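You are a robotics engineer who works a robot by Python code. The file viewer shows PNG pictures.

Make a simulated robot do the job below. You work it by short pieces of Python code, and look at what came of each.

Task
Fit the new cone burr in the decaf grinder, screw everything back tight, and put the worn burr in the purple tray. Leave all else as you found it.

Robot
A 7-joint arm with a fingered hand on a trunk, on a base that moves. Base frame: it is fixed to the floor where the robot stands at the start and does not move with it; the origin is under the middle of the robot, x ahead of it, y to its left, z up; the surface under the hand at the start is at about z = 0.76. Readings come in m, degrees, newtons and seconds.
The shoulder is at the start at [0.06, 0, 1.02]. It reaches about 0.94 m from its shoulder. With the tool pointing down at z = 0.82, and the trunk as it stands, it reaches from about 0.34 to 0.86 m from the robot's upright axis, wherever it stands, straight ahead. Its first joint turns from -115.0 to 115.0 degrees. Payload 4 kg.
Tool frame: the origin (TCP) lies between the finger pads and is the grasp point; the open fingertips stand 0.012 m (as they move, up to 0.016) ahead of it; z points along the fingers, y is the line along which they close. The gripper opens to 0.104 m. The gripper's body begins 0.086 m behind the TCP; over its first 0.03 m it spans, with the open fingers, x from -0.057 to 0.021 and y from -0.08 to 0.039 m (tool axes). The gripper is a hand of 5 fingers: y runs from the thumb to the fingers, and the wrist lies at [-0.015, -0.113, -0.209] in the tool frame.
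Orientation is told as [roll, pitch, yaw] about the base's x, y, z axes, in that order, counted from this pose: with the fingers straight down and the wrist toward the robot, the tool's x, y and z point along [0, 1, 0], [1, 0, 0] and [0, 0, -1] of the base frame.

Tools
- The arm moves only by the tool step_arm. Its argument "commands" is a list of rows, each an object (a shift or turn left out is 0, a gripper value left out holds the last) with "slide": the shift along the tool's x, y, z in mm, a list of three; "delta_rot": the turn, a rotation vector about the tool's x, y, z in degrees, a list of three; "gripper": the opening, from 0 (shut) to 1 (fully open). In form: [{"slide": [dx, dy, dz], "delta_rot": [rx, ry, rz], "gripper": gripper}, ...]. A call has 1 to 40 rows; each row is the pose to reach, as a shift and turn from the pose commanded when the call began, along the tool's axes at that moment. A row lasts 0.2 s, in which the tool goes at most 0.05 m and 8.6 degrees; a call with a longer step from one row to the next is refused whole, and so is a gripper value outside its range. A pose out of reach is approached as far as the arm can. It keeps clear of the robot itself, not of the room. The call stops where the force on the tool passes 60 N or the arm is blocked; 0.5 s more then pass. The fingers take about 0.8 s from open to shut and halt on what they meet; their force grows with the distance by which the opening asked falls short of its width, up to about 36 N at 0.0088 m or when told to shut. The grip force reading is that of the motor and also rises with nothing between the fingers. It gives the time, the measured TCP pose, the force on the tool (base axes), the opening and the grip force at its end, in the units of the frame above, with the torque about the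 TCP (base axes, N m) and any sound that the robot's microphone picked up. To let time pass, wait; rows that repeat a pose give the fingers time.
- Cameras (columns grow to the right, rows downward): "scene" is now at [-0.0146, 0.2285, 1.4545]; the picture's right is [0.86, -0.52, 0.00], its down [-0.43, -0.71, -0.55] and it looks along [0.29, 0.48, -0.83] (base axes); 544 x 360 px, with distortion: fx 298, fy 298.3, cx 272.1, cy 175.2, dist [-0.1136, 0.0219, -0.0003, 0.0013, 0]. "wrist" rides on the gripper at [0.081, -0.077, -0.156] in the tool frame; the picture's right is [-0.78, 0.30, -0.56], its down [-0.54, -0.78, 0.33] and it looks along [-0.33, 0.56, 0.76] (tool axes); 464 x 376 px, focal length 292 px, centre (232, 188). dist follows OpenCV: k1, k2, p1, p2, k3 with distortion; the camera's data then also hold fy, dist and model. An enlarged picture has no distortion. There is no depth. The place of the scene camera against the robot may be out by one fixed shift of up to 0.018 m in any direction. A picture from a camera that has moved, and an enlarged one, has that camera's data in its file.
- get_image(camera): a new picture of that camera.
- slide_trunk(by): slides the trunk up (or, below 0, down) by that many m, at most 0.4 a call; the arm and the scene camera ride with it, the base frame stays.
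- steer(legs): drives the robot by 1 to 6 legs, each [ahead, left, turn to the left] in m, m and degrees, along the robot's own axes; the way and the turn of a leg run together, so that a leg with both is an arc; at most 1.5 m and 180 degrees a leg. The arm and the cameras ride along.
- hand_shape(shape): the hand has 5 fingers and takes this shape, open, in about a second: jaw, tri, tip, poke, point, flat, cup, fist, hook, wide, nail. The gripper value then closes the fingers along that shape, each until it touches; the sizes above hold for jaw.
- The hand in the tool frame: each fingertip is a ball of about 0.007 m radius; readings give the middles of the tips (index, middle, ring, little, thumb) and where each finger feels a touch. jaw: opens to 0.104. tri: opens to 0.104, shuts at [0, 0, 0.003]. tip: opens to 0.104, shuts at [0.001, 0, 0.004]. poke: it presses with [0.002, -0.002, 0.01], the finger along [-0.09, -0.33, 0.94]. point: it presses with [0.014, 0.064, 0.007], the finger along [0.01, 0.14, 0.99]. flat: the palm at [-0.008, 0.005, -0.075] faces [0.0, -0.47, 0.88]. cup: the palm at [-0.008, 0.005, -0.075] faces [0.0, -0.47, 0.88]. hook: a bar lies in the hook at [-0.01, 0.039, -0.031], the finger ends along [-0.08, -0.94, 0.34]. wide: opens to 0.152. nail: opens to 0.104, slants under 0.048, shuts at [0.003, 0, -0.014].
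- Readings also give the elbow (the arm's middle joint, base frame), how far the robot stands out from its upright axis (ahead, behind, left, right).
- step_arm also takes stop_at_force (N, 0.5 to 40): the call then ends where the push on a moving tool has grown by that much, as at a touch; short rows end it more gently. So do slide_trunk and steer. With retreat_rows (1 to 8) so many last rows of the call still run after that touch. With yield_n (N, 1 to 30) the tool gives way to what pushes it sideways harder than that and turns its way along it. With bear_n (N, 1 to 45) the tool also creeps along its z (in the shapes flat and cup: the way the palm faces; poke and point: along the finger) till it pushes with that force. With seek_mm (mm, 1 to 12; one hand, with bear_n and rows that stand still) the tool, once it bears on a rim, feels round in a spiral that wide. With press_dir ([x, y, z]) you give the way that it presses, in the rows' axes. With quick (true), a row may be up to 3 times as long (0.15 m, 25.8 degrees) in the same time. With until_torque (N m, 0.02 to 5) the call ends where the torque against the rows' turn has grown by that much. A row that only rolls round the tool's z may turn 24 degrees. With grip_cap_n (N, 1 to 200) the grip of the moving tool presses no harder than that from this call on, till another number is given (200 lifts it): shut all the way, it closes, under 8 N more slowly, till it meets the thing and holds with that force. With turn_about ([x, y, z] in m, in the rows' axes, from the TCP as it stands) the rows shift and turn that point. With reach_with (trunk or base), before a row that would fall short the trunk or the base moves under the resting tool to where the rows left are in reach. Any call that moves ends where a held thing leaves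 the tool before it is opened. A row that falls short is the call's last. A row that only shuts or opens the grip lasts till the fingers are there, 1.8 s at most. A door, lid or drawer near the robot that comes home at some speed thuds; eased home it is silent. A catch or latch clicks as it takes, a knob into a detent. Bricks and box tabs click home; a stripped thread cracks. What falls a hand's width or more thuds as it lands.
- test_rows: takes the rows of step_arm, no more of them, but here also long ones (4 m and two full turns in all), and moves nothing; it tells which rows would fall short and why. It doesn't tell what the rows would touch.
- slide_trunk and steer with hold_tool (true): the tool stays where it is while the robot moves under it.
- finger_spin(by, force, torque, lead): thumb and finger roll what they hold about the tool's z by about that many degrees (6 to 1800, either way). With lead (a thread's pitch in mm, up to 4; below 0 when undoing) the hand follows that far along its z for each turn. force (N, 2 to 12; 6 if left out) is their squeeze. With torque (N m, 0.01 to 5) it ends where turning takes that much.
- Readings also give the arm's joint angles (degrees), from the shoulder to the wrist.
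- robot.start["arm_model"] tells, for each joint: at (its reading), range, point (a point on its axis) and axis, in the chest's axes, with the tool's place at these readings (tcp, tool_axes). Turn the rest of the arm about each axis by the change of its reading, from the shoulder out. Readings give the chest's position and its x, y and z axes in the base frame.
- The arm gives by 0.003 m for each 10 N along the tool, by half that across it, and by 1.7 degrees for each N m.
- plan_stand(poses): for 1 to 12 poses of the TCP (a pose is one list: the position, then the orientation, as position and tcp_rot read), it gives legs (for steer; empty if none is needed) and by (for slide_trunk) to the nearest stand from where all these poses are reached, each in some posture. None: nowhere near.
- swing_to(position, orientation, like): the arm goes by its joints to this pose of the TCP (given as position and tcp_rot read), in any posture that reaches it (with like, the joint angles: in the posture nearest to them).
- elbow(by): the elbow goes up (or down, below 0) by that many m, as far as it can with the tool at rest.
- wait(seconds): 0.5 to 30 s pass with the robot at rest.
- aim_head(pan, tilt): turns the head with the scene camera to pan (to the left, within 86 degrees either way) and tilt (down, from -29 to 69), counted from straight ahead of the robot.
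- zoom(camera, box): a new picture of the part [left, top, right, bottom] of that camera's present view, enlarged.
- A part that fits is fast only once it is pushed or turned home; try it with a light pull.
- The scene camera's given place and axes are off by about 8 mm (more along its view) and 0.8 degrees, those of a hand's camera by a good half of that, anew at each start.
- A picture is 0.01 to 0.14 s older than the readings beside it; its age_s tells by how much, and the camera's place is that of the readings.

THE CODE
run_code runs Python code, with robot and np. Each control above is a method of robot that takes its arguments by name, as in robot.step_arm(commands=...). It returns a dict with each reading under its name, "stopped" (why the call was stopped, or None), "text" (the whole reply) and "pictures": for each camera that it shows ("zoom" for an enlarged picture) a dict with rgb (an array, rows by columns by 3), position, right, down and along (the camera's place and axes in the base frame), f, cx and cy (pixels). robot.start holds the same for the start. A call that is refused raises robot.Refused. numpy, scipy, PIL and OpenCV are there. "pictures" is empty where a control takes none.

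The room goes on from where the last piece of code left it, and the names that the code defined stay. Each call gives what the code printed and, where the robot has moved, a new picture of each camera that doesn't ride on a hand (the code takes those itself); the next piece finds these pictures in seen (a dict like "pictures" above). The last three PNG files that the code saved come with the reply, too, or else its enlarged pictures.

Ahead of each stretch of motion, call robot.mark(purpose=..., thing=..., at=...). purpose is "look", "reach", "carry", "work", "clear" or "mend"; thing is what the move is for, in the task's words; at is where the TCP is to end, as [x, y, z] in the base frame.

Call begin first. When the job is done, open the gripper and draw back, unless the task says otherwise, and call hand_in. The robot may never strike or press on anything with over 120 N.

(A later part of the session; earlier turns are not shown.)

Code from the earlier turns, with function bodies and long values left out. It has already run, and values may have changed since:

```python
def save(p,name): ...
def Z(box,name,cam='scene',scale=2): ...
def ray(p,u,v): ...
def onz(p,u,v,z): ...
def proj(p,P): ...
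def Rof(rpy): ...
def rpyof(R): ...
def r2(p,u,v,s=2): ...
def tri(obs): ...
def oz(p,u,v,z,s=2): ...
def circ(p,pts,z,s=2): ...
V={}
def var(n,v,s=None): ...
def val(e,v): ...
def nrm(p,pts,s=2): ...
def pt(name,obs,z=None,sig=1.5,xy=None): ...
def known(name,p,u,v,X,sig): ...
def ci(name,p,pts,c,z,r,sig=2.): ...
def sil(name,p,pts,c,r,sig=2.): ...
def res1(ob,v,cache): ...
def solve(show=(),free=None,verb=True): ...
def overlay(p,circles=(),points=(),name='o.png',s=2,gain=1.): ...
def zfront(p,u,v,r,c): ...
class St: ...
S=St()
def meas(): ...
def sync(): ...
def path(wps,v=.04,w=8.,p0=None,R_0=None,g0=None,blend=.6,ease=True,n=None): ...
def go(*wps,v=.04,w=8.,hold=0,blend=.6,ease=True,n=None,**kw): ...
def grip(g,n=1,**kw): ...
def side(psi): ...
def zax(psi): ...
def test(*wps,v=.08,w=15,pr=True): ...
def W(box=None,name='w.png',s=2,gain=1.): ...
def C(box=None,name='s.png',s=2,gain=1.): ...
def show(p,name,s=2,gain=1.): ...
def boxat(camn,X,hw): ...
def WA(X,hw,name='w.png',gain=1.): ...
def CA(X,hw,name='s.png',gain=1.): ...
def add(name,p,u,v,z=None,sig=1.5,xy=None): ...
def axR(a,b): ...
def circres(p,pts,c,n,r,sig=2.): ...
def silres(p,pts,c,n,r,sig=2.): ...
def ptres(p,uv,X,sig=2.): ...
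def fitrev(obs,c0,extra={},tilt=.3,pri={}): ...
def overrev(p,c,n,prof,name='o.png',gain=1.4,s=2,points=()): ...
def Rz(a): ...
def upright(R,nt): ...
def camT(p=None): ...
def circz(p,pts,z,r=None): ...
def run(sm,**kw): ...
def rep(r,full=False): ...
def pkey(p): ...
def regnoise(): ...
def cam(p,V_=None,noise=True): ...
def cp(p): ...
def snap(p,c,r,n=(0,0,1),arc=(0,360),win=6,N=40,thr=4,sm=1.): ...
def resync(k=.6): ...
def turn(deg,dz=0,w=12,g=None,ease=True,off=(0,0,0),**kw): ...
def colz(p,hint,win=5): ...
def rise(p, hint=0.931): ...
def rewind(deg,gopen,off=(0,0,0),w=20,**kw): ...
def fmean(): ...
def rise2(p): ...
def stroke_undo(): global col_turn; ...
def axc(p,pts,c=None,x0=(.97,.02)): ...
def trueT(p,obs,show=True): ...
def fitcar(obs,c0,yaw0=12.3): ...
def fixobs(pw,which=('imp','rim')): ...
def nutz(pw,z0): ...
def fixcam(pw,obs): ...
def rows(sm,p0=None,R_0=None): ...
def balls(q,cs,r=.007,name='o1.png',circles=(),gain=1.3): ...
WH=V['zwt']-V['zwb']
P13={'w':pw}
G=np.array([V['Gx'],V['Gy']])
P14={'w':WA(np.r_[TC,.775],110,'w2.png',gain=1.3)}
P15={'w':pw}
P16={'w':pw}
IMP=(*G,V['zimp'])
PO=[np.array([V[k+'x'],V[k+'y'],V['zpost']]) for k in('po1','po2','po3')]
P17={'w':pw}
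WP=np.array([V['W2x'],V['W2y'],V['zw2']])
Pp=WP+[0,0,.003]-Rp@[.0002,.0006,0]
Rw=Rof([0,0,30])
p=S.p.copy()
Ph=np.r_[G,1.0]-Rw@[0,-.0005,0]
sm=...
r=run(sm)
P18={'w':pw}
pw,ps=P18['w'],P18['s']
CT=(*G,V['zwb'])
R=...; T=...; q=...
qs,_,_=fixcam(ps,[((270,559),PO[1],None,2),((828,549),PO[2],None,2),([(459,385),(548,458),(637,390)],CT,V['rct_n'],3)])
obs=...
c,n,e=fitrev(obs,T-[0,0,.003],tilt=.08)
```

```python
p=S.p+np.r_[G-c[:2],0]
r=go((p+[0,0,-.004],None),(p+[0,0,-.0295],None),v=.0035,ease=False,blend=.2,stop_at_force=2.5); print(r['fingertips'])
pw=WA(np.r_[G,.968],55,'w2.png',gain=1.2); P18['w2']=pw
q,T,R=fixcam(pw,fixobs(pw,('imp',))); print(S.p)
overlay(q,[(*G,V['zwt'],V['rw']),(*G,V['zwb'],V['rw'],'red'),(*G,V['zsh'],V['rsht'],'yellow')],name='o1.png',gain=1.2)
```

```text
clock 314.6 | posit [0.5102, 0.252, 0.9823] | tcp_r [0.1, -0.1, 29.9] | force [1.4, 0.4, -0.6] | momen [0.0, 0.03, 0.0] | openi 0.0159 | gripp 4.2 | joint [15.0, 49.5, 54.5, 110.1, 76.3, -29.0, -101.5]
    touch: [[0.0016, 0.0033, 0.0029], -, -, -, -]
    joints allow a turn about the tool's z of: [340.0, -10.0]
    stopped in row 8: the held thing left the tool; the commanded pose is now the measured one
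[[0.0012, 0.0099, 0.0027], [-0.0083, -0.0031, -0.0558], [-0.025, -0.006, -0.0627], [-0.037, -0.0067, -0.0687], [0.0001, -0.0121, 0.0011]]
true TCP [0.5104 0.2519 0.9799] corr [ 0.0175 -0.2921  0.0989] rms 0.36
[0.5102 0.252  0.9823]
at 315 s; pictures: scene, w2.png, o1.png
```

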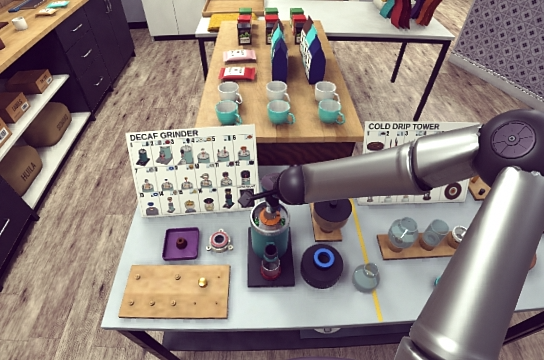

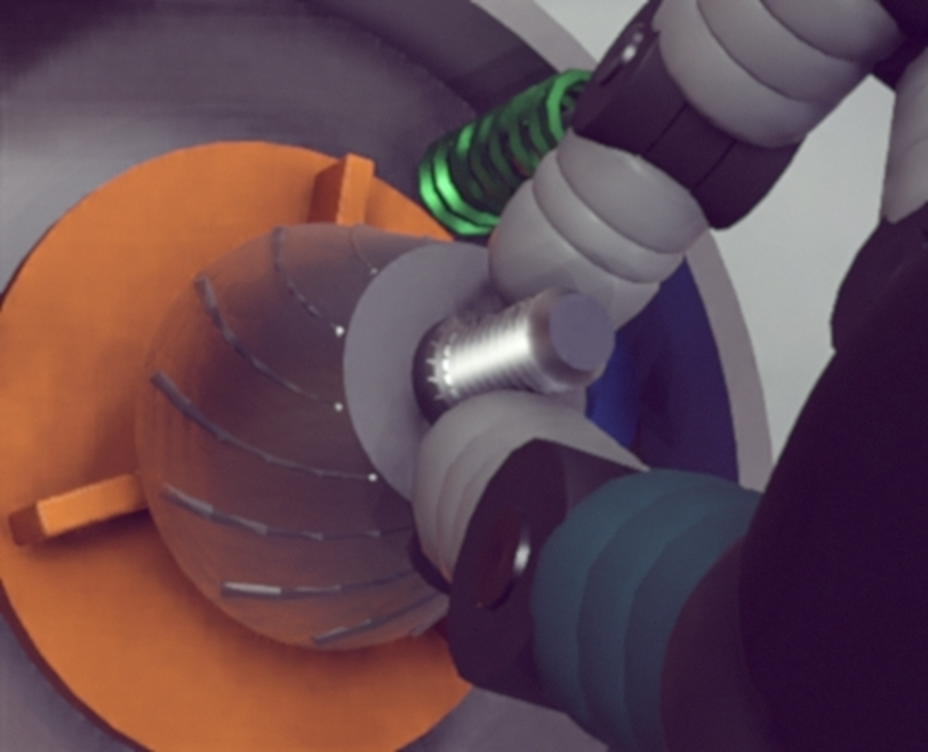

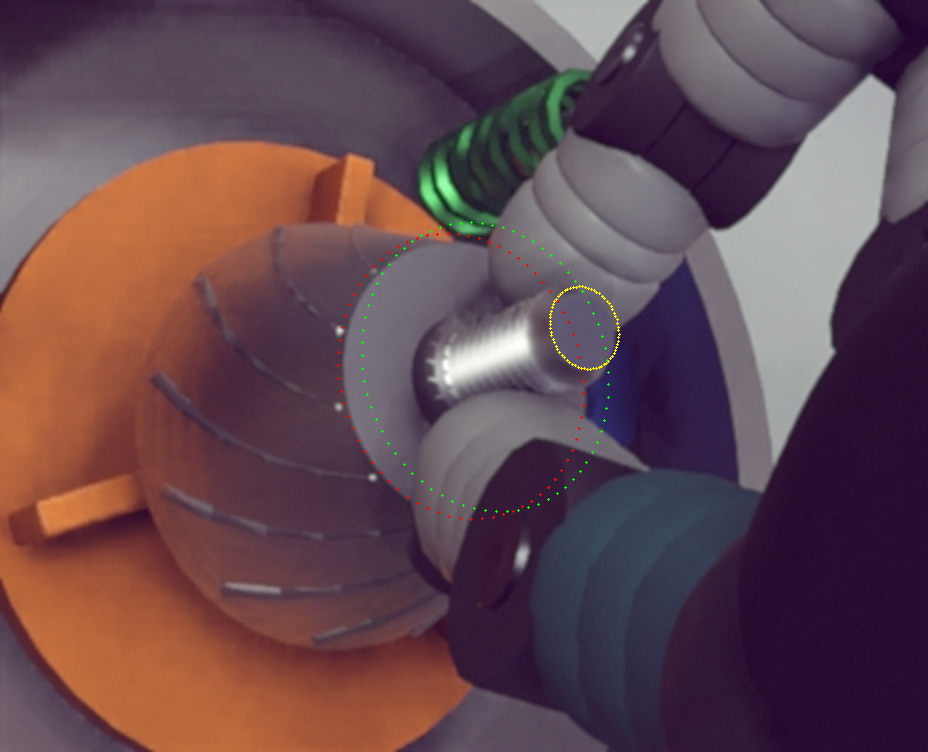

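```python
P19={}
P19['s']=CA(np.r_[G,.95],28,'s.png',gain=1.3)
P19['w']=W(name='w.png',gain=1.4)
print(S.r['text'])
```

```text
clock: 314.6
position: [0.5102, 0.252, 0.9823]
tcp_rot: [0.1, -0.1, 29.9]
force: [1.4, 0.4, -0.6]
moment: [0.0, 0.03, 0.0]
opening: 0.0159
gripper_force: 4.2
shape: tip
fingertips: [[0.0012, 0.0099, 0.0027], [-0.0083, -0.0031, -0.0558], [-0.025, -0.006, -0.0627], [-0.037, -0.0067, -0.0687], [0.0001, -0.0121, 0.0011]]
touch: [[0.0016, 0.0033, 0.0029], -, -, -, -]
joint angles: [15.0, 49.5, 54.5, 110.1, 76.3, -29.0, -101.5]
elbow: [0.3149, -0.068, 1.4151]
joints allow a turn about the tool's z of: [340.0, -10.0]
trunk travel left (down, up): [-0.768, 0.222]
robot x, y, heading: [-0.0004, -0.0007, 0.0]
stands out: [0.563, 0.276, 0.291, 0.276]
chest position: [0.0018, 0.0016, 1.1874]
chest axes: [[1.0, 0.0, -0.0017], [0.0, 1.0, -0.001], [0.0017, 0.001, 1.0]]
head pan, tilt: [10.0, 48.0]
stopped in row 8: the held thing left the tool; the commanded pose is now the measured one
at 315 s; pictures: s.png, w.png
```

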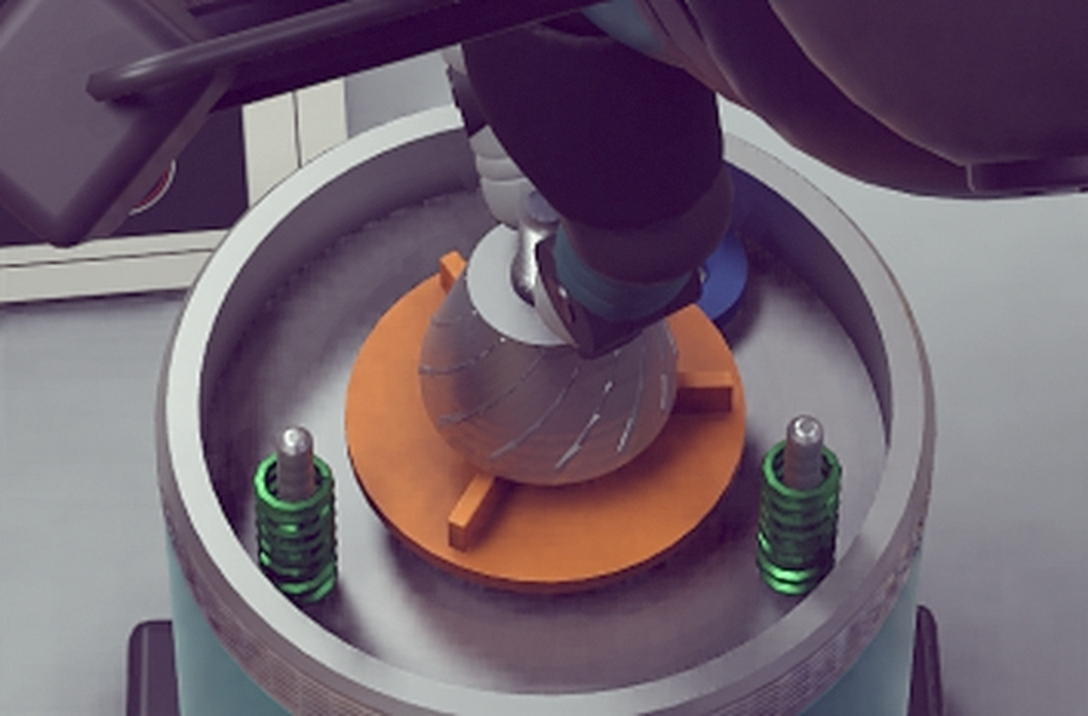

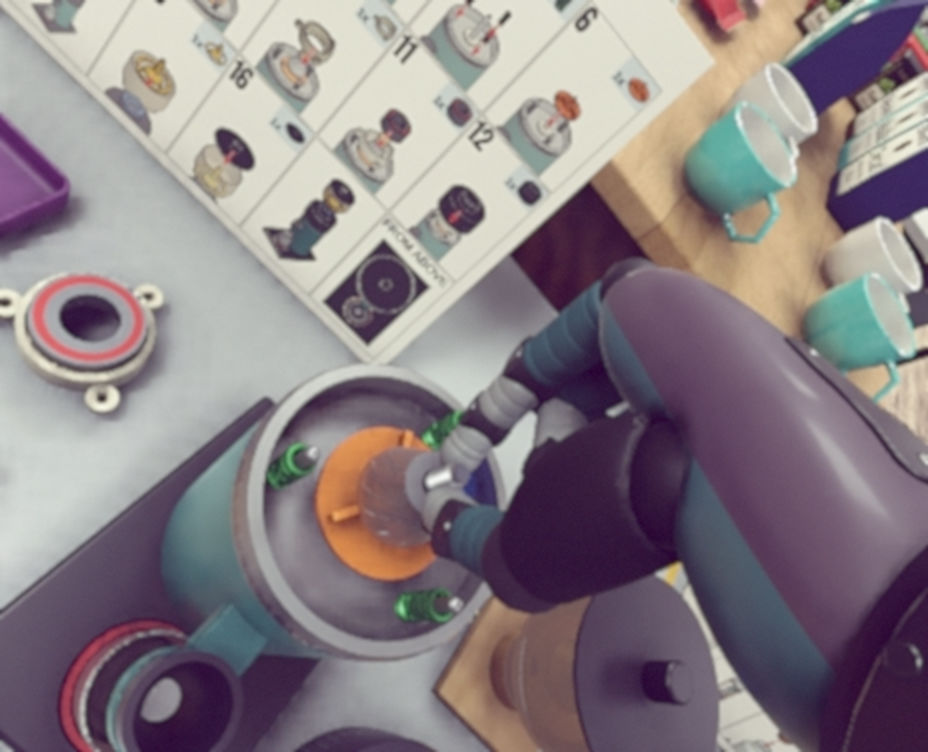

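```python
ps=P19['s']
print('floor',[zfront(P16['s'],u,v,.05,G) for u,v in [(300,370)]])
def zback(p,u,v,r,c):
    o,d=r2(cp(p),u,v); a=d[:2]@d[:2]; b=2*d[:2]@(o[:2]-c); cc=(o[:2]-c)@(o[:2]-c)-r*r
    t=(-b+np.sqrt(b*b-4*a*cc))/2/a; return (o+t*d)[2]
print([zback(ps,u,v,.05,G) for u,v in [(400,205),(330,240),(450,188),(810,275)]])
for z in (.928,.931,.934):
    c_,_,e_=circz(ps,[(733,228),(748,268),(738,298),(715,320)],z,.0116); d=c_-G; print(z,c_,np.linalg.norm(d),np.degrees(np.arctan2(d[1],d[0])),e_)
S.p=T.copy(); S.g=.15
u=np.array([np.cos(np.radians(-30)),np.sin(np.radians(-30))]); PL=np.r_[G+.03*u,1.01]
robot.mark(purpose='mend',thing='blue washer',at=list(PL))
grip(.30)
r=go((S.p+[0,0,.03],None),(PL,[0,0,42]),v=.015,blend=.3)
P19['s2']=CA(np.r_[G,.94],26,'s.png',gain=1.3)
P19['w2']=WA(np.r_[G+.03*u,.935],65,'w.png',gain=1.4)
```

```text
floor [np.float64(1.0307478742233598)]
[np.float64(0.925118627478184), np.float64(0.9255364537077762), np.float64(0.9254243323296849), np.float64(0.9267848750544969)]
0.928 [0.5435 0.2417] 0.0366682224636246 -19.922893288492407 0.11
0.931 [0.5413 0.2414] 0.03474532122065069 -21.51725894456425 0.1
0.934 [0.5392 0.2412] 0.03285248020121052 -23.296954573830472 0.09
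clock 315.8 | posit [0.5102, 0.252, 0.9828] | tcp_r [0.1, -0.1, 29.9] | force [-0.4, 0.8, -0.6] | momen [-0.01, 0.0, 0.03] | openi 0.0292 | gripp 0.1 | joint [15.0, 49.5, 54.5, 110.1, 76.4, -29.0, -101.6]
    mean force: [-0.02, 0.0, 0.01]
    joints allow a turn about the tool's z of: [340.0, -10.0]
clock 317.8 | posit [0.5348, 0.2402, 1.013] | tcp_r [0.0, 0.2, 41.9] | force [-0.3, 0.3, -0.7] | momen [-0.01, 0.02, -0.01] | openi 0.0292 | gripp 0.0 | joint [23.4, 51.8, 61.6, 104.5, 99.9, -25.8, -140.9]
    joints allow a turn about the tool's z of: [360.0, -10.0]
at 318 s; pictures: scene, s.png, w.png
```

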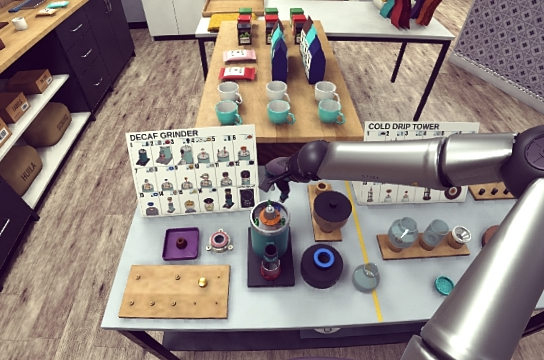

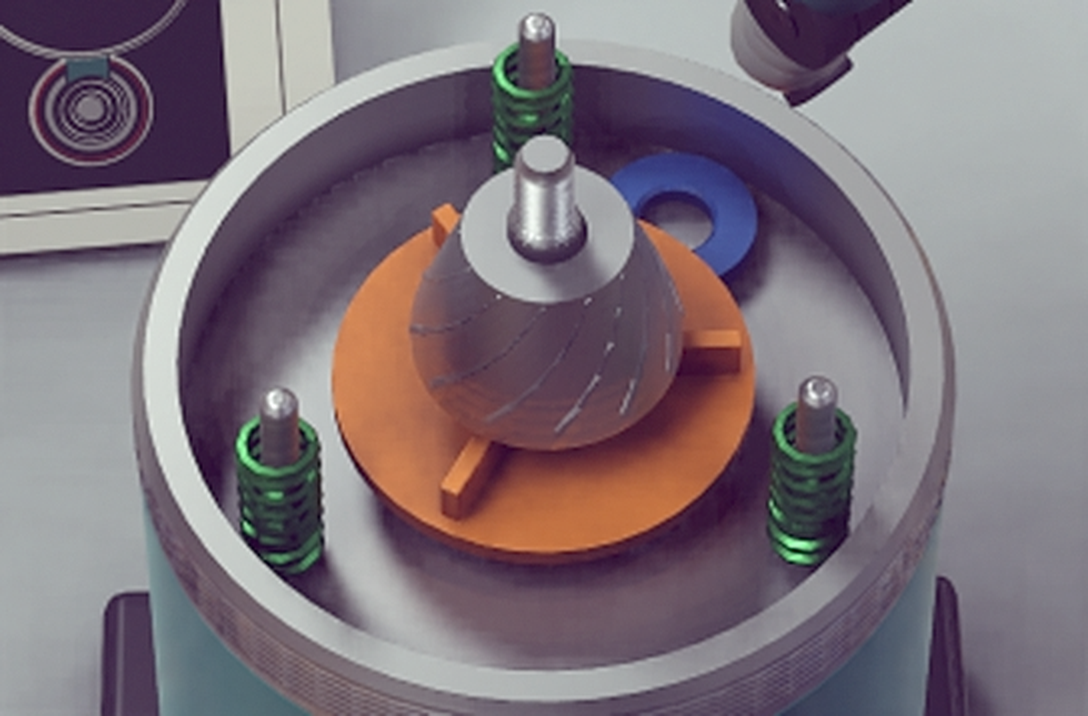

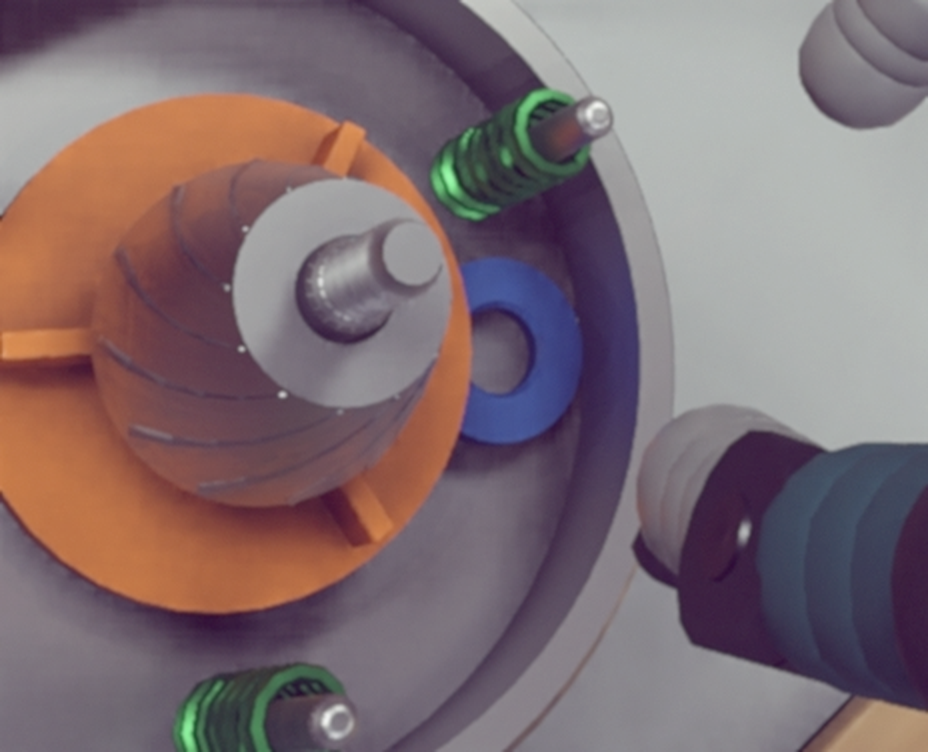

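```python
pw,ps=P19['w2'],P19['s2']
q,T,R=fixcam(pw,[([(470,340),(440,460),(330,578),(220,612),(100,575),(220,94),(100,128)],IMP,V['rimp'],3),((595,116),PO[0],None,3),((336,721),PO[2],None,3),((411,252),(*G,V['zsh']),None,3)])
qs,_,_=fixcam(ps,[((279,401),PO[1],None,2),((819,389),PO[2],None,2),((537,25),PO[0],None,2),((545,153),(*G,V['zsh']),None,2)])
obs=[('c',q,[(462,266),(497,257),(550,278),(582,350),(555,422),(500,443),(465,436)],0,V['rw'],3),('c',qs,[(614,180),(675,153),(735,175),(757,218),(745,252)],0,V['rw'],3)]
c,n,e=fitrev(obs,[.543,.2415,.929],tilt=.1); d=c[:2]-G; print('r',np.linalg.norm(d),'az',np.degrees(np.arctan2(d[1],d[0])),'to post',np.linalg.norm(c[:2]-PO[0][:2]))
print('floor',[round(zback(q,u,v,.05,G),4) for u,v in [(565,500),(520,610),(470,690),(440,70)]])
print('rim',axc(q,[(638,350),(615,520),(520,670),(560,90)],x0=(.94,.05)))
print('imp under',zfront(qs,545,565,V['rimp'],G),zfront(qs,545,551,V['rimp'],G))
WF=c.copy(); S.p=T.copy()
```

```text
true TCP [0.5343 0.2393 1.0127] corr [-0.7313  1.1943  0.2205] rms 0.96
true TCP [0.1372 0.1892 1.4714] corr [ 0.0389  0.0271 -0.0826] rms 0.22
c [0.5434 0.2416 0.928 ] sd [0.9683 0.1921 1.6971] n [-0.0044  0.0374  0.9993] tilt 2.16 sd [3.119  3.5642] {} rms 0.57
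r 0.036640781755157496 az -20.107423156168576 to post 0.022006627808772838
floor [np.float64(0.925), np.float64(0.926), np.float64(0.9296), np.float64(0.9223)]
rim (array([0.944 , 0.0485]), np.float64(1.6))
imp under 0.9330973682497655 0.9365072601697368
at 318 s; pictures: none, as the robot has not moved
```

```python
P19['tipw']=W([170,130,400,316],'w0.png',gain=1.4); tipr=dict(S.r)
r=rep(robot.hand_shape(shape='nail')); S.g=1.
r=grip(.31); print(r['fingertips'],r['opening'])
P19['nailw']=W([170,130,400,316],'w.png',gain=1.4)
P19['nails']=CA(S.p+[0,0,.02],30,'s.png',gain=1.5)
```

```text
clock 318.7 | posit [0.5347, 0.2403, 1.013] | tcp_r [0.0, 0.2, 41.9] | force [-0.5, 0.2, 0.7] | momen [0.01, -0.02, 0.0] | openi 0.0976 | gripp 0.0 | joint [23.3, 51.7, 61.5, 104.5, 99.8, -25.8, -140.8]
clock 321.0 | posit [0.5347, 0.2403, 1.013] | tcp_r [0.0, 0.2, 41.9] | force [0.4, -0.6, -0.3] | momen [0.0, 0.0, 0.02] | openi 0.0319 | gripp 0.2 | joint [23.3, 51.7, 61.5, 104.5, 99.8, -25.8, -140.8]
    mean force: [-0.1, 0.1, -0.1]
    joints allow a turn about the tool's z of: [360.0, -10.0]
[[0.0028, 0.023, -0.0125], [-0.0072, -0.0032, -0.0473], [-0.0249, -0.0067, -0.0553], [-0.0374, -0.0086, -0.0619], [0.0032, -0.0241, -0.0148]] 0.0319
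at 321 s; pictures: scene, w0.png, w.png, s.png
```

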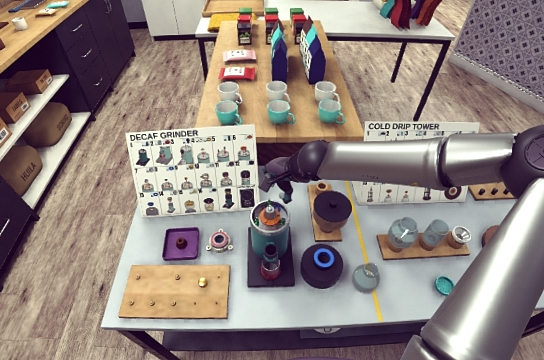

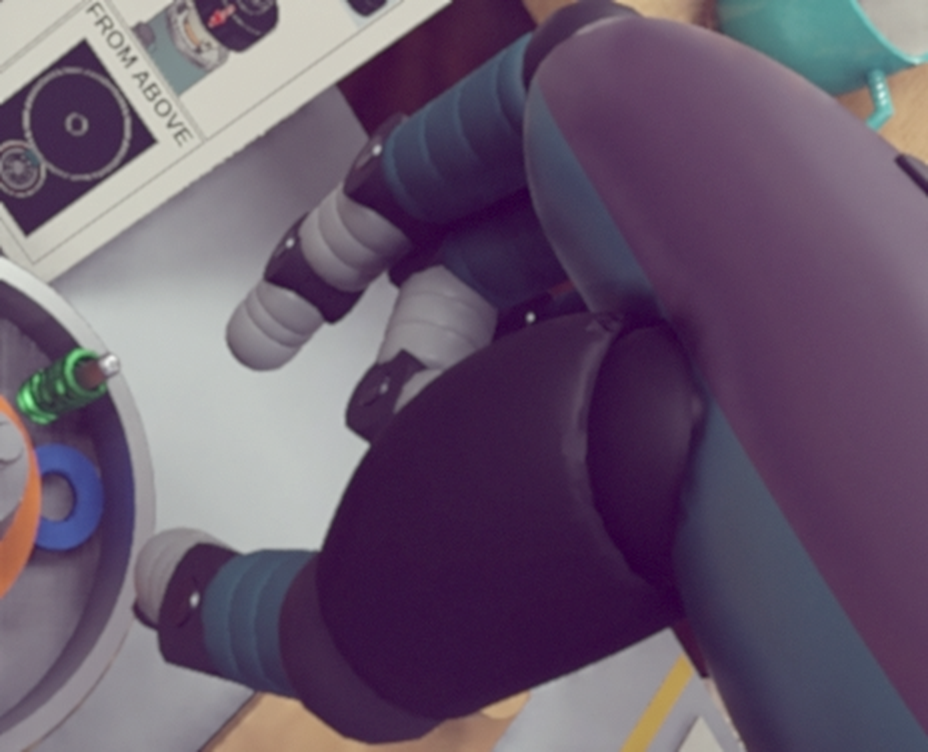

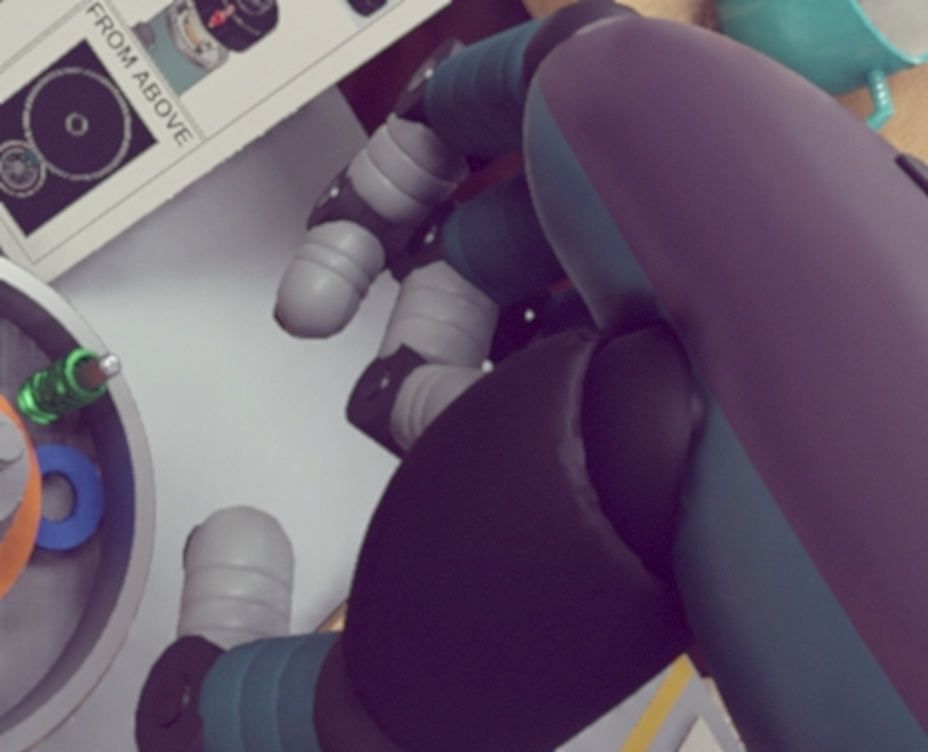

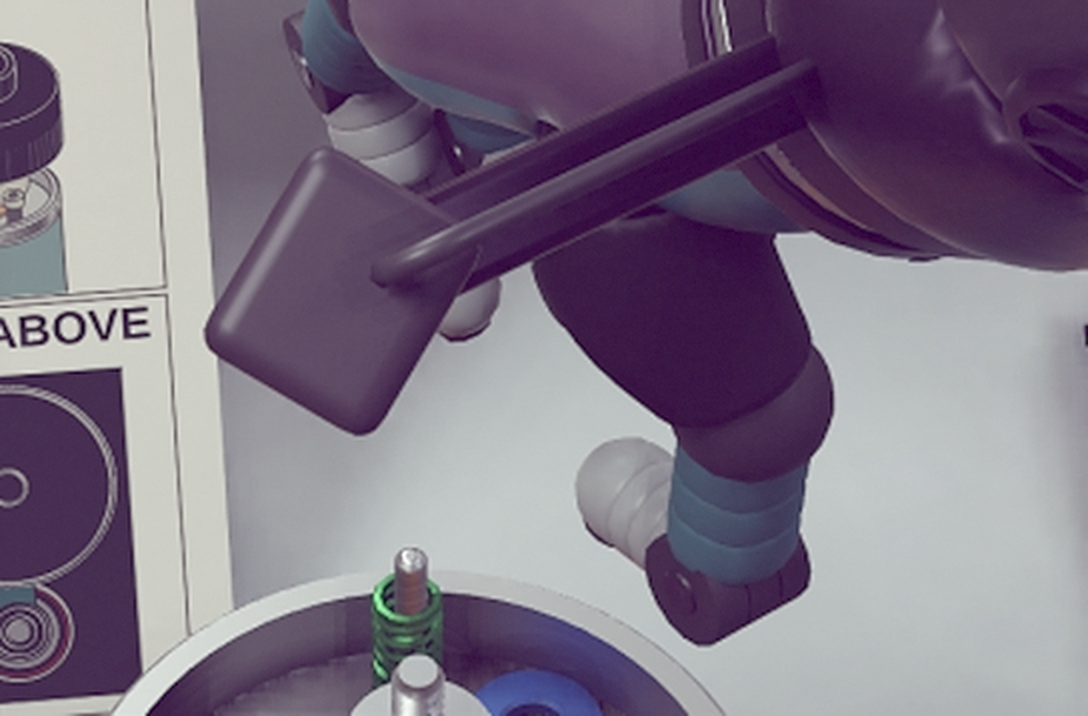

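```python
def toolray(p,u,v):
    q={k:v_ for k,v_ in p.items() if not k.startswith('_')}; q['nonoise']=True
    T,R=camT(p); o,d=r2(cp(q),u,v); return R.T@(o-T),R.T@d
def onx(p,u,v,x):
    o,d=toolray(p,u,v); return o+d*(x-o[0])/d[0]
pt_,pn=P19['tipw'],P19['nailw']
print('tip shape',tipr['fingertips'])
for n,(u,v,x) in dict(ball=(258,338,.0005),DIP=(290,243,.0080),PIP=(377,150,.009),thIP=(194,600,.0105),thball=(175,567,0),midDIP=(383,390,-.002)).items(): print(n,onx(pt_,u,v,x))
print('nail')
for n,(u,v,x) in dict(ball=(311,302,.0028),DIP=(335,193,.0103),PIP=(429,75,.011),thIP=(186,698,.0135),thball=(240,555,.003)).items(): print(n,onx(pn,u,v,x))
# creep of the worn cone in the pinch: hole centre in the tool frame
for n,p,uv in [('grip',P13['w3'],(528,349)),('lifted',P13['w4'],(644,313)),('tray',P14['w'],(520,348)),('new grip',P15['w3'],(519,348)),('new over shaft',P16['w'],(628,305))]: print(n,onx(p,*uv,0),p['r']['clock'])
Z1=W([225,205,275,246],'w.png',gain=1.6); Z2=W([200,245,260,294],'w2.png',gain=1.6)
Z3=C([268,186,286,198],'s.png',gain=1.6)
```

```text
tip shape [[-0.0002, 0.0229, 0.0036], [-0.0076, -0.0038, -0.0484], [-0.0249, -0.0067, -0.0553], [-0.0359, -0.0085, -0.0623], [0.0011, -0.023, 0.0031]]
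ball [0.0005 0.0224 0.0052]
DIP [ 0.008   0.0326 -0.0094]
PIP [ 0.009   0.0425 -0.0302]
thIP [ 0.0105 -0.0342 -0.0229]
thball [ 0.     -0.0207  0.007 ]
midDIP [-0.002   0.0021 -0.0335]
nail
ball [ 0.0028  0.022  -0.0136]
DIP [ 0.0103  0.0355 -0.0236]
PIP [ 0.011   0.0506 -0.0423]
thIP [ 0.0135 -0.0487 -0.0345]
thball [ 0.003  -0.0236 -0.0173]
grip [ 0.     -0.0005 -0.0082] 276.0
lifted [ 0.     -0.0012 -0.0089] 278.7
tray [ 0.     -0.0019 -0.0092] 283.7
new grip [ 0.     -0.0012 -0.0076] 290.5
new over shaft [ 0.     -0.0011 -0.0061] 295.2
at 321 s; pictures: w.png, w2.png, s.png
```

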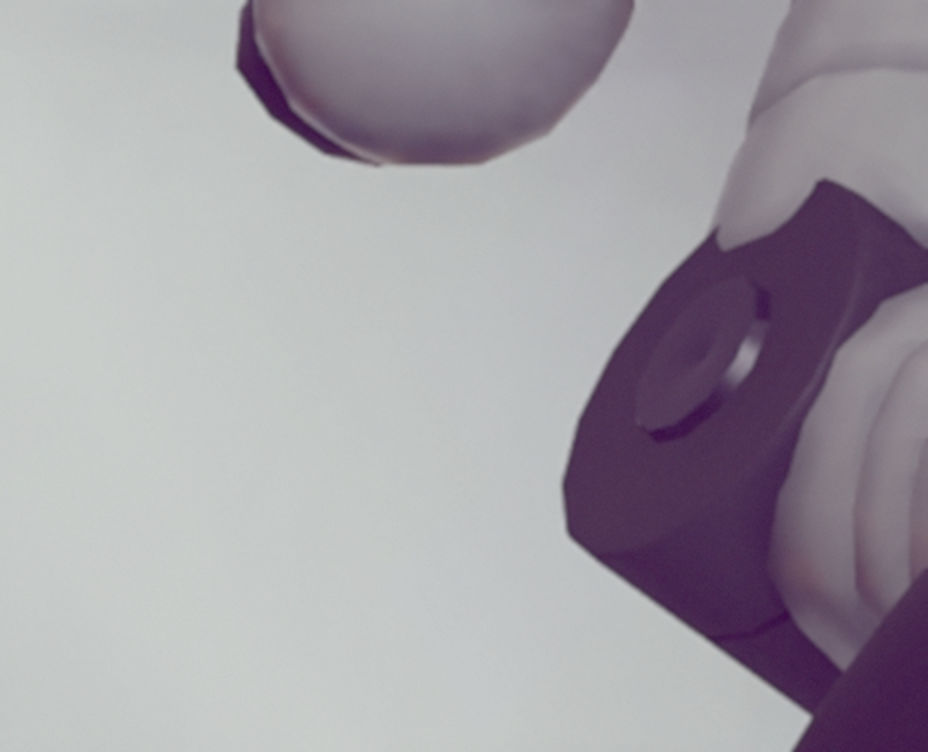

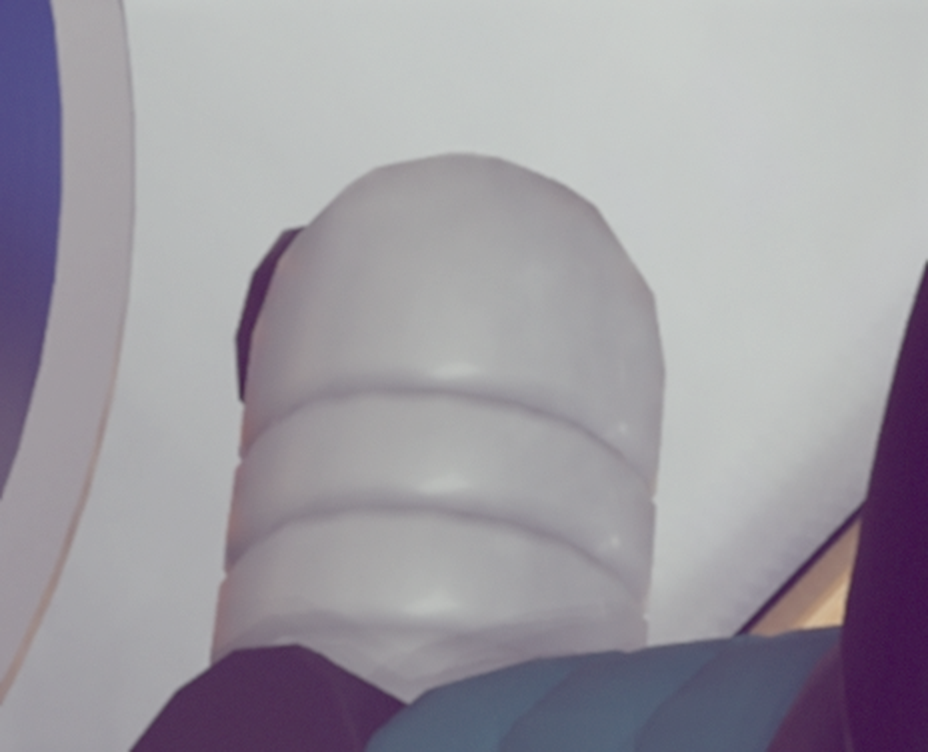

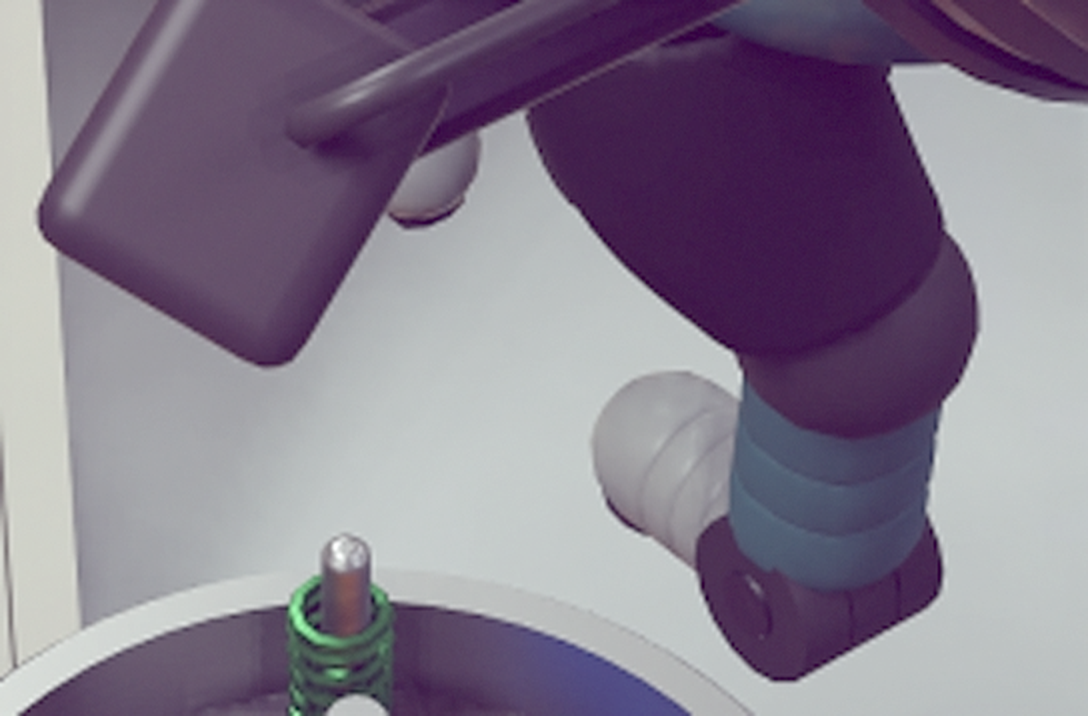

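```python
def locate(which=('imp',),at=None,hw=65,name=None,extra=()):
    pw=WA(np.r_[G,.96] if at is None else at,hw,name,gain=1.3)
    q,T,R=fixcam(pw,fixobs(pw,which)+list(extra)); return pw,q,T,R
r=rep(robot.hand_shape(shape='tip')); S.g=1.
S.p=(S.p+np.array([.535,.2392,1.0115]))/2
yk2=-18; Rk2=Rof([0,0,yk2]); Pk2=np.r_[G,.9615]-Rk2@[.0003,0,0]
robot.mark(purpose='mend',thing='new cone burr',at=list(Pk2))
r=go((Pk2+[0,0,.045],Rk2,.45),(Pk2+[0,0,.022],None,.45),v=.016,w=7.5,blend=.3)
pw,q,T,R=locate(name='w.png'); print(S.p,S.r['position'])
S.p=S.p+.5*(T-S.p)
go((Pk2+[0,0,.0005],None,.43),v=.009)
pw,q,T,R=locate(name='w2.png'); print(Pk2)
assert np.linalg.norm((T-Pk2)[:2])<.002 and abs(T[2]-Pk2[2])<.002
r=grip(0,grip_cap_n=10)
```

```text
clock 321.9 | posit [0.5347, 0.2403, 1.013] | tcp_r [0.0, 0.2, 41.9] | force [-0.7, 0.7, 0.1] | momen [-0.02, -0.02, -0.01] | openi 0.0917 | gripp 0.1 | joint [23.3, 51.7, 61.5, 104.5, 99.8, -25.8, -140.8]
clock 324.7 | posit [0.5073, 0.2561, 0.9838] | tcp_r [0.0, -0.2, -18.0] | force [-0.4, -0.9, 0.4] | momen [-0.04, 0.02, 0.01] | openi 0.0456 | gripp 0.1 | joint [-4.9, 47.8, 46.2, 103.7, 90.0, -59.3, -61.3]
    joints allow a turn about the tool's z of: [290.0, -60.0]
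true TCP [0.5082 0.2547 0.982 ] corr [0.4865 0.0311 0.0164] rms 0.26
[0.5089 0.2539 0.9835] [0.5073, 0.2561, 0.9838]
clock 325.9 | posit [0.5107, 0.2554, 0.9621] | tcp_r [-0.1, -0.2, -18.0] | force [0.0, -0.5, -0.8] | momen [-0.01, 0.0, -0.02] | openi 0.0449 | gripp 0.1 | joint [-6.0, 50.3, 44.5, 103.5, 87.3, -58.6, -58.9]
    joints allow a turn about the tool's z of: [300.0, -60.0]
true TCP [0.5094 0.255  0.962 ] corr [ 0.2962 -0.3686 -0.1277] rms 0.55
[0.5089 0.2539 0.9615]
clock 327.3 | posit [0.511, 0.2554, 0.9621] | tcp_r [-0.1, -0.2, -18.0] | force [-0.2, 0.5, 1.3] | momen [0.02, 0.02, 0.02] | openi 0.0239 | gripp 9.6 | joint [-6.0, 50.3, 44.5, 103.4, 87.3, -58.6, -58.9]
    mean force: [-0.09, 0.02, 0.46]
    touch: [[0.0, 0.0141, 0.0054], -, -, -, [0.0011, -0.0151, 0.0037]]
    joints allow a turn about the tool's z of: [300.0, -60.0]
at 327 s; pictures: scene, w.png, w2.png
```

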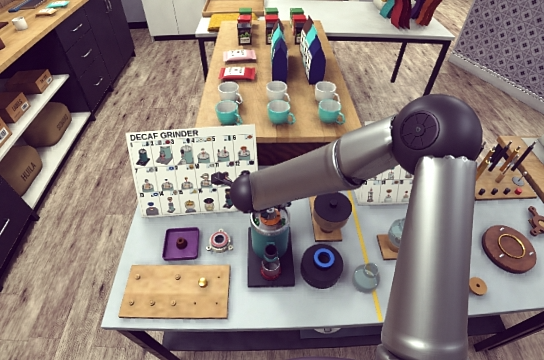

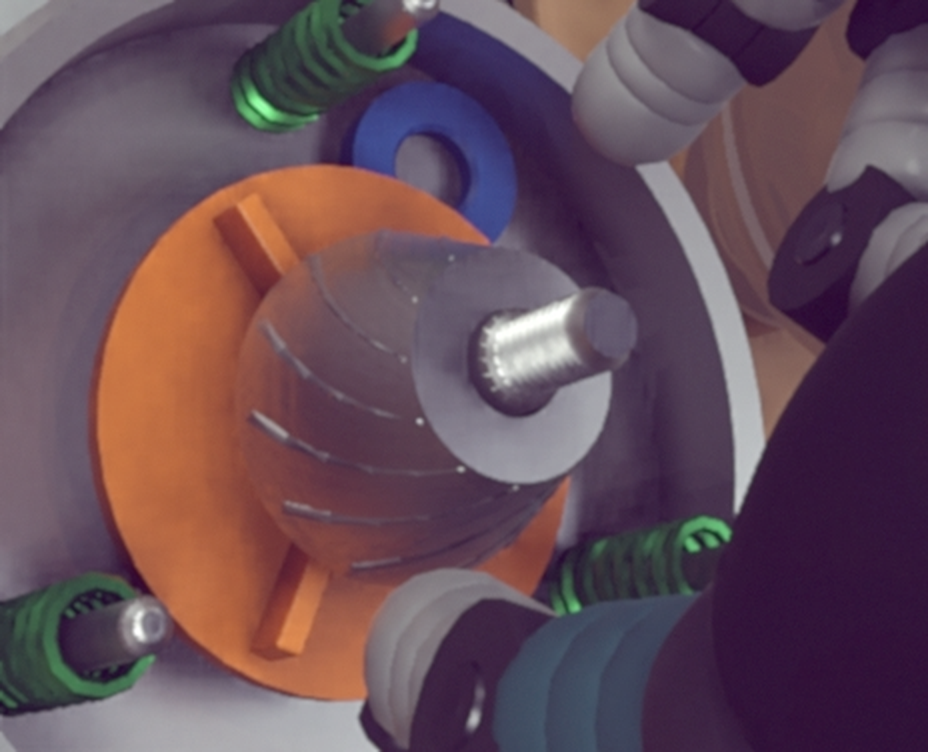

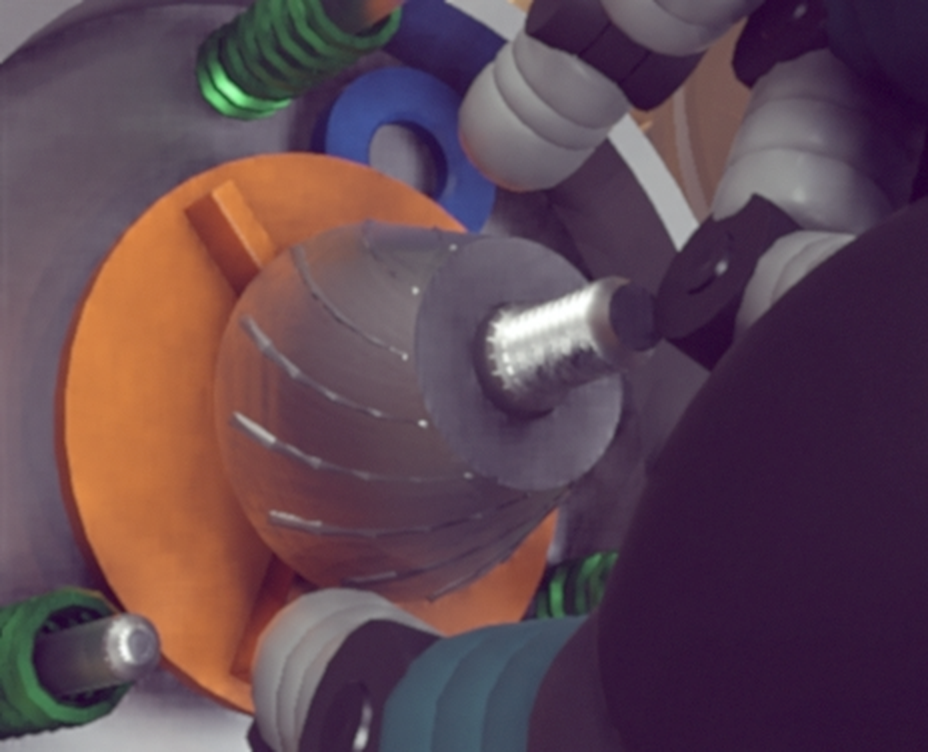

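```python
print(S.p,rpyof(S.R),S.g)
print(S.r['text'])
```

```text
[0.5089 0.2539 0.962 ] [  0.   0. -18.] 0
clock: 327.3
position: [0.511, 0.2554, 0.9621]
tcp_rot: [-0.1, -0.2, -18.0]
force: [-0.2, 0.5, 1.3]
mean force: [-0.09, 0.02, 0.46]
moment: [0.02, 0.02, 0.02]
opening: 0.0239
gripper_force: 9.6
shape: tip
fingertips: [[0.0001, 0.0187, 0.0037], [-0.0073, -0.0025, -0.0498], [-0.025, -0.0066, -0.0584], [-0.0355, -0.0079, -0.0648], [0.0008, -0.0212, 0.0035]]
touch: [[0.0, 0.0141, 0.0054], -, -, -, [0.0011, -0.0151, 0.0037]]
joint angles: [-6.0, 50.3, 44.5, 103.4, 87.3, -58.6, -58.9]
elbow: [0.3295, 0.0274, 1.41]
joints allow a turn about the tool's z of: [300.0, -60.0]
trunk travel left (down, up): [-0.768, 0.222]
robot x, y, heading: [-0.0004, -0.0007, 0.0]
stands out: [0.555, 0.276, 0.331, 0.276]
chest position: [0.0016, 0.002, 1.1875]
chest axes: [[1.0, 0.0, -0.0015], [0.0, 1.0, -0.0013], [0.0015, 0.0013, 1.0]]
head pan, tilt: [10.0, 48.0]
at 327 s; pictures: none, as the robot has not moved
```

```python
pc=C(None,'c0.png')
pw=W(None,'w0.png')
pz=CA(np.r_[G,.94],45,'c1.png')
```

```text
at 327 s; pictures: c0.png, w0.png, c1.png
```

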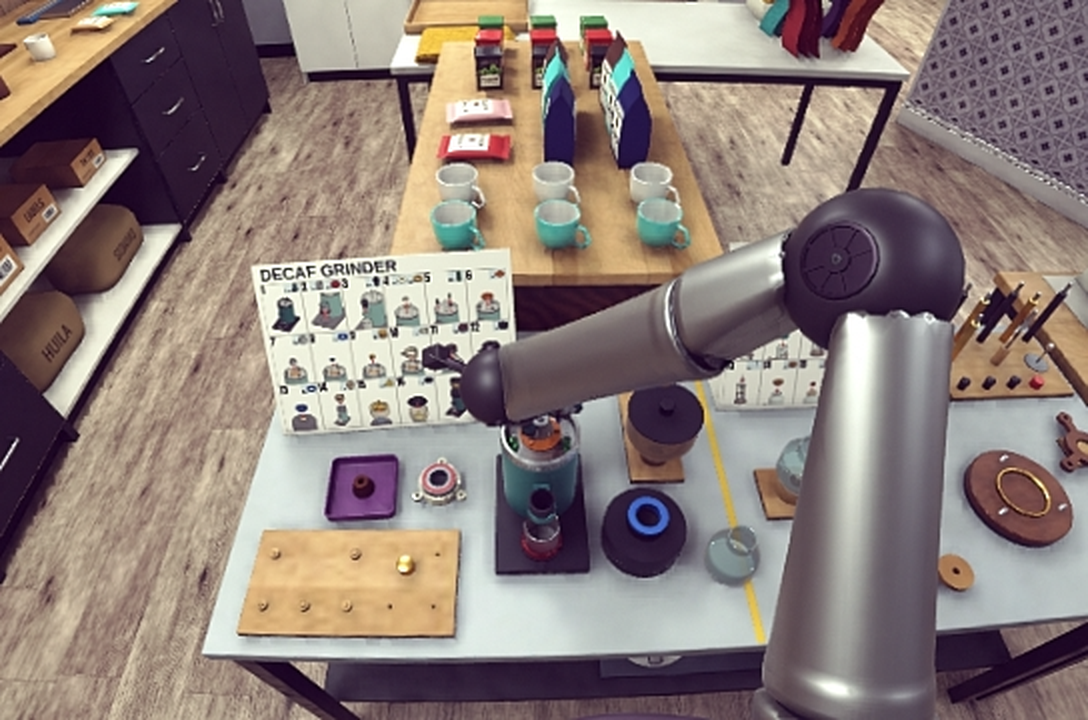

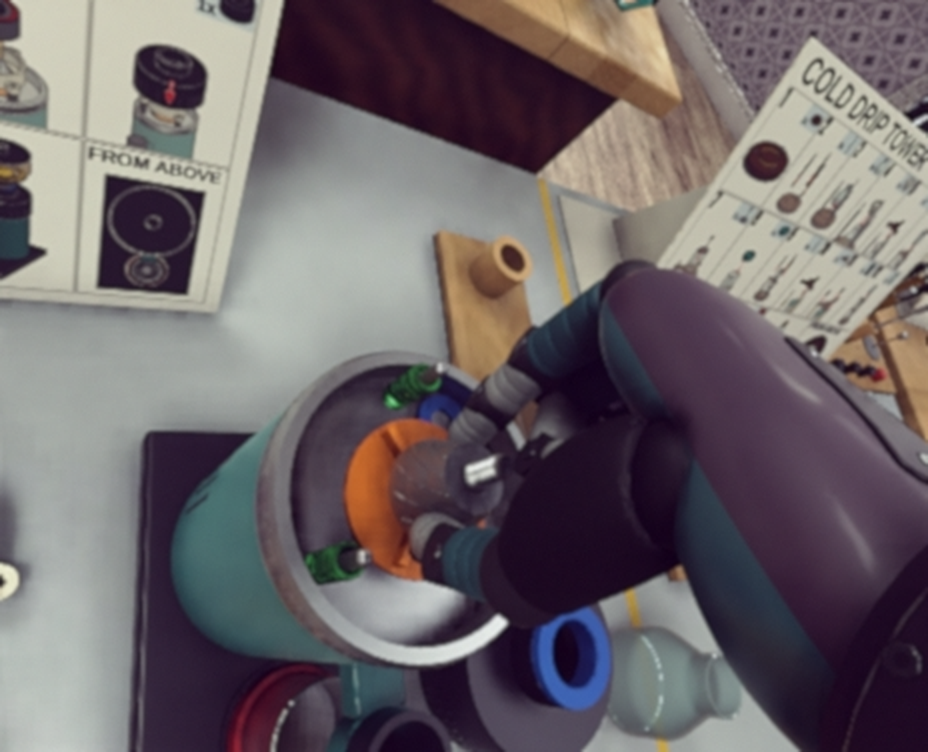

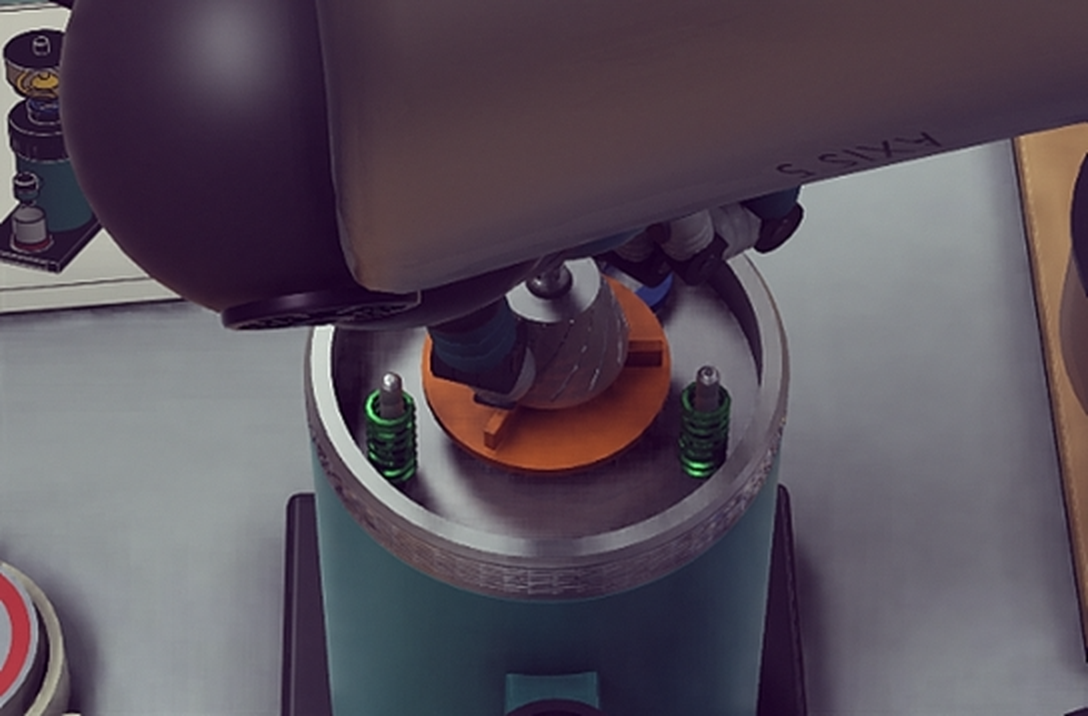

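```python
CONE0=(S.p.copy(),S.R.copy())
PC=np.array([.335,.175,.779])
sm,t=test((S.p+[0,0,.055],),([.40,.20,1.01],),([.34,.178,.93],),(PC,))
robot.mark(purpose='mend',thing='new cone burr',at=[float(x) for x in PC])
r=go((S.p+[0,0,.05],),v=.005,stop_at_force=7)
assert not r['stopped']
pw=WA(S.p,110,'w0.png',gain=1.3)
```

```text
6 every row is in reach

clock 330.1 | posit [0.509, 0.2553, 1.0119] | tcp_r [0.0, -0.2, -18.0] | force [1.3, 0.3, -1.1] | momen [-0.01, 0.01, -0.02] | openi 0.024 | gripp 10.2 | joint [-3.5, 44.3, 48.3, 103.3, 94.1, -60.0, -65.4]
    touch: [[-0.0007, 0.0141, 0.0055], -, -, -, [0.0, -0.0154, 0.004]]
    joints allow a turn about the tool's z of: [290.0, -80.0]
at 330 s; pictures: scene, w0.png
```

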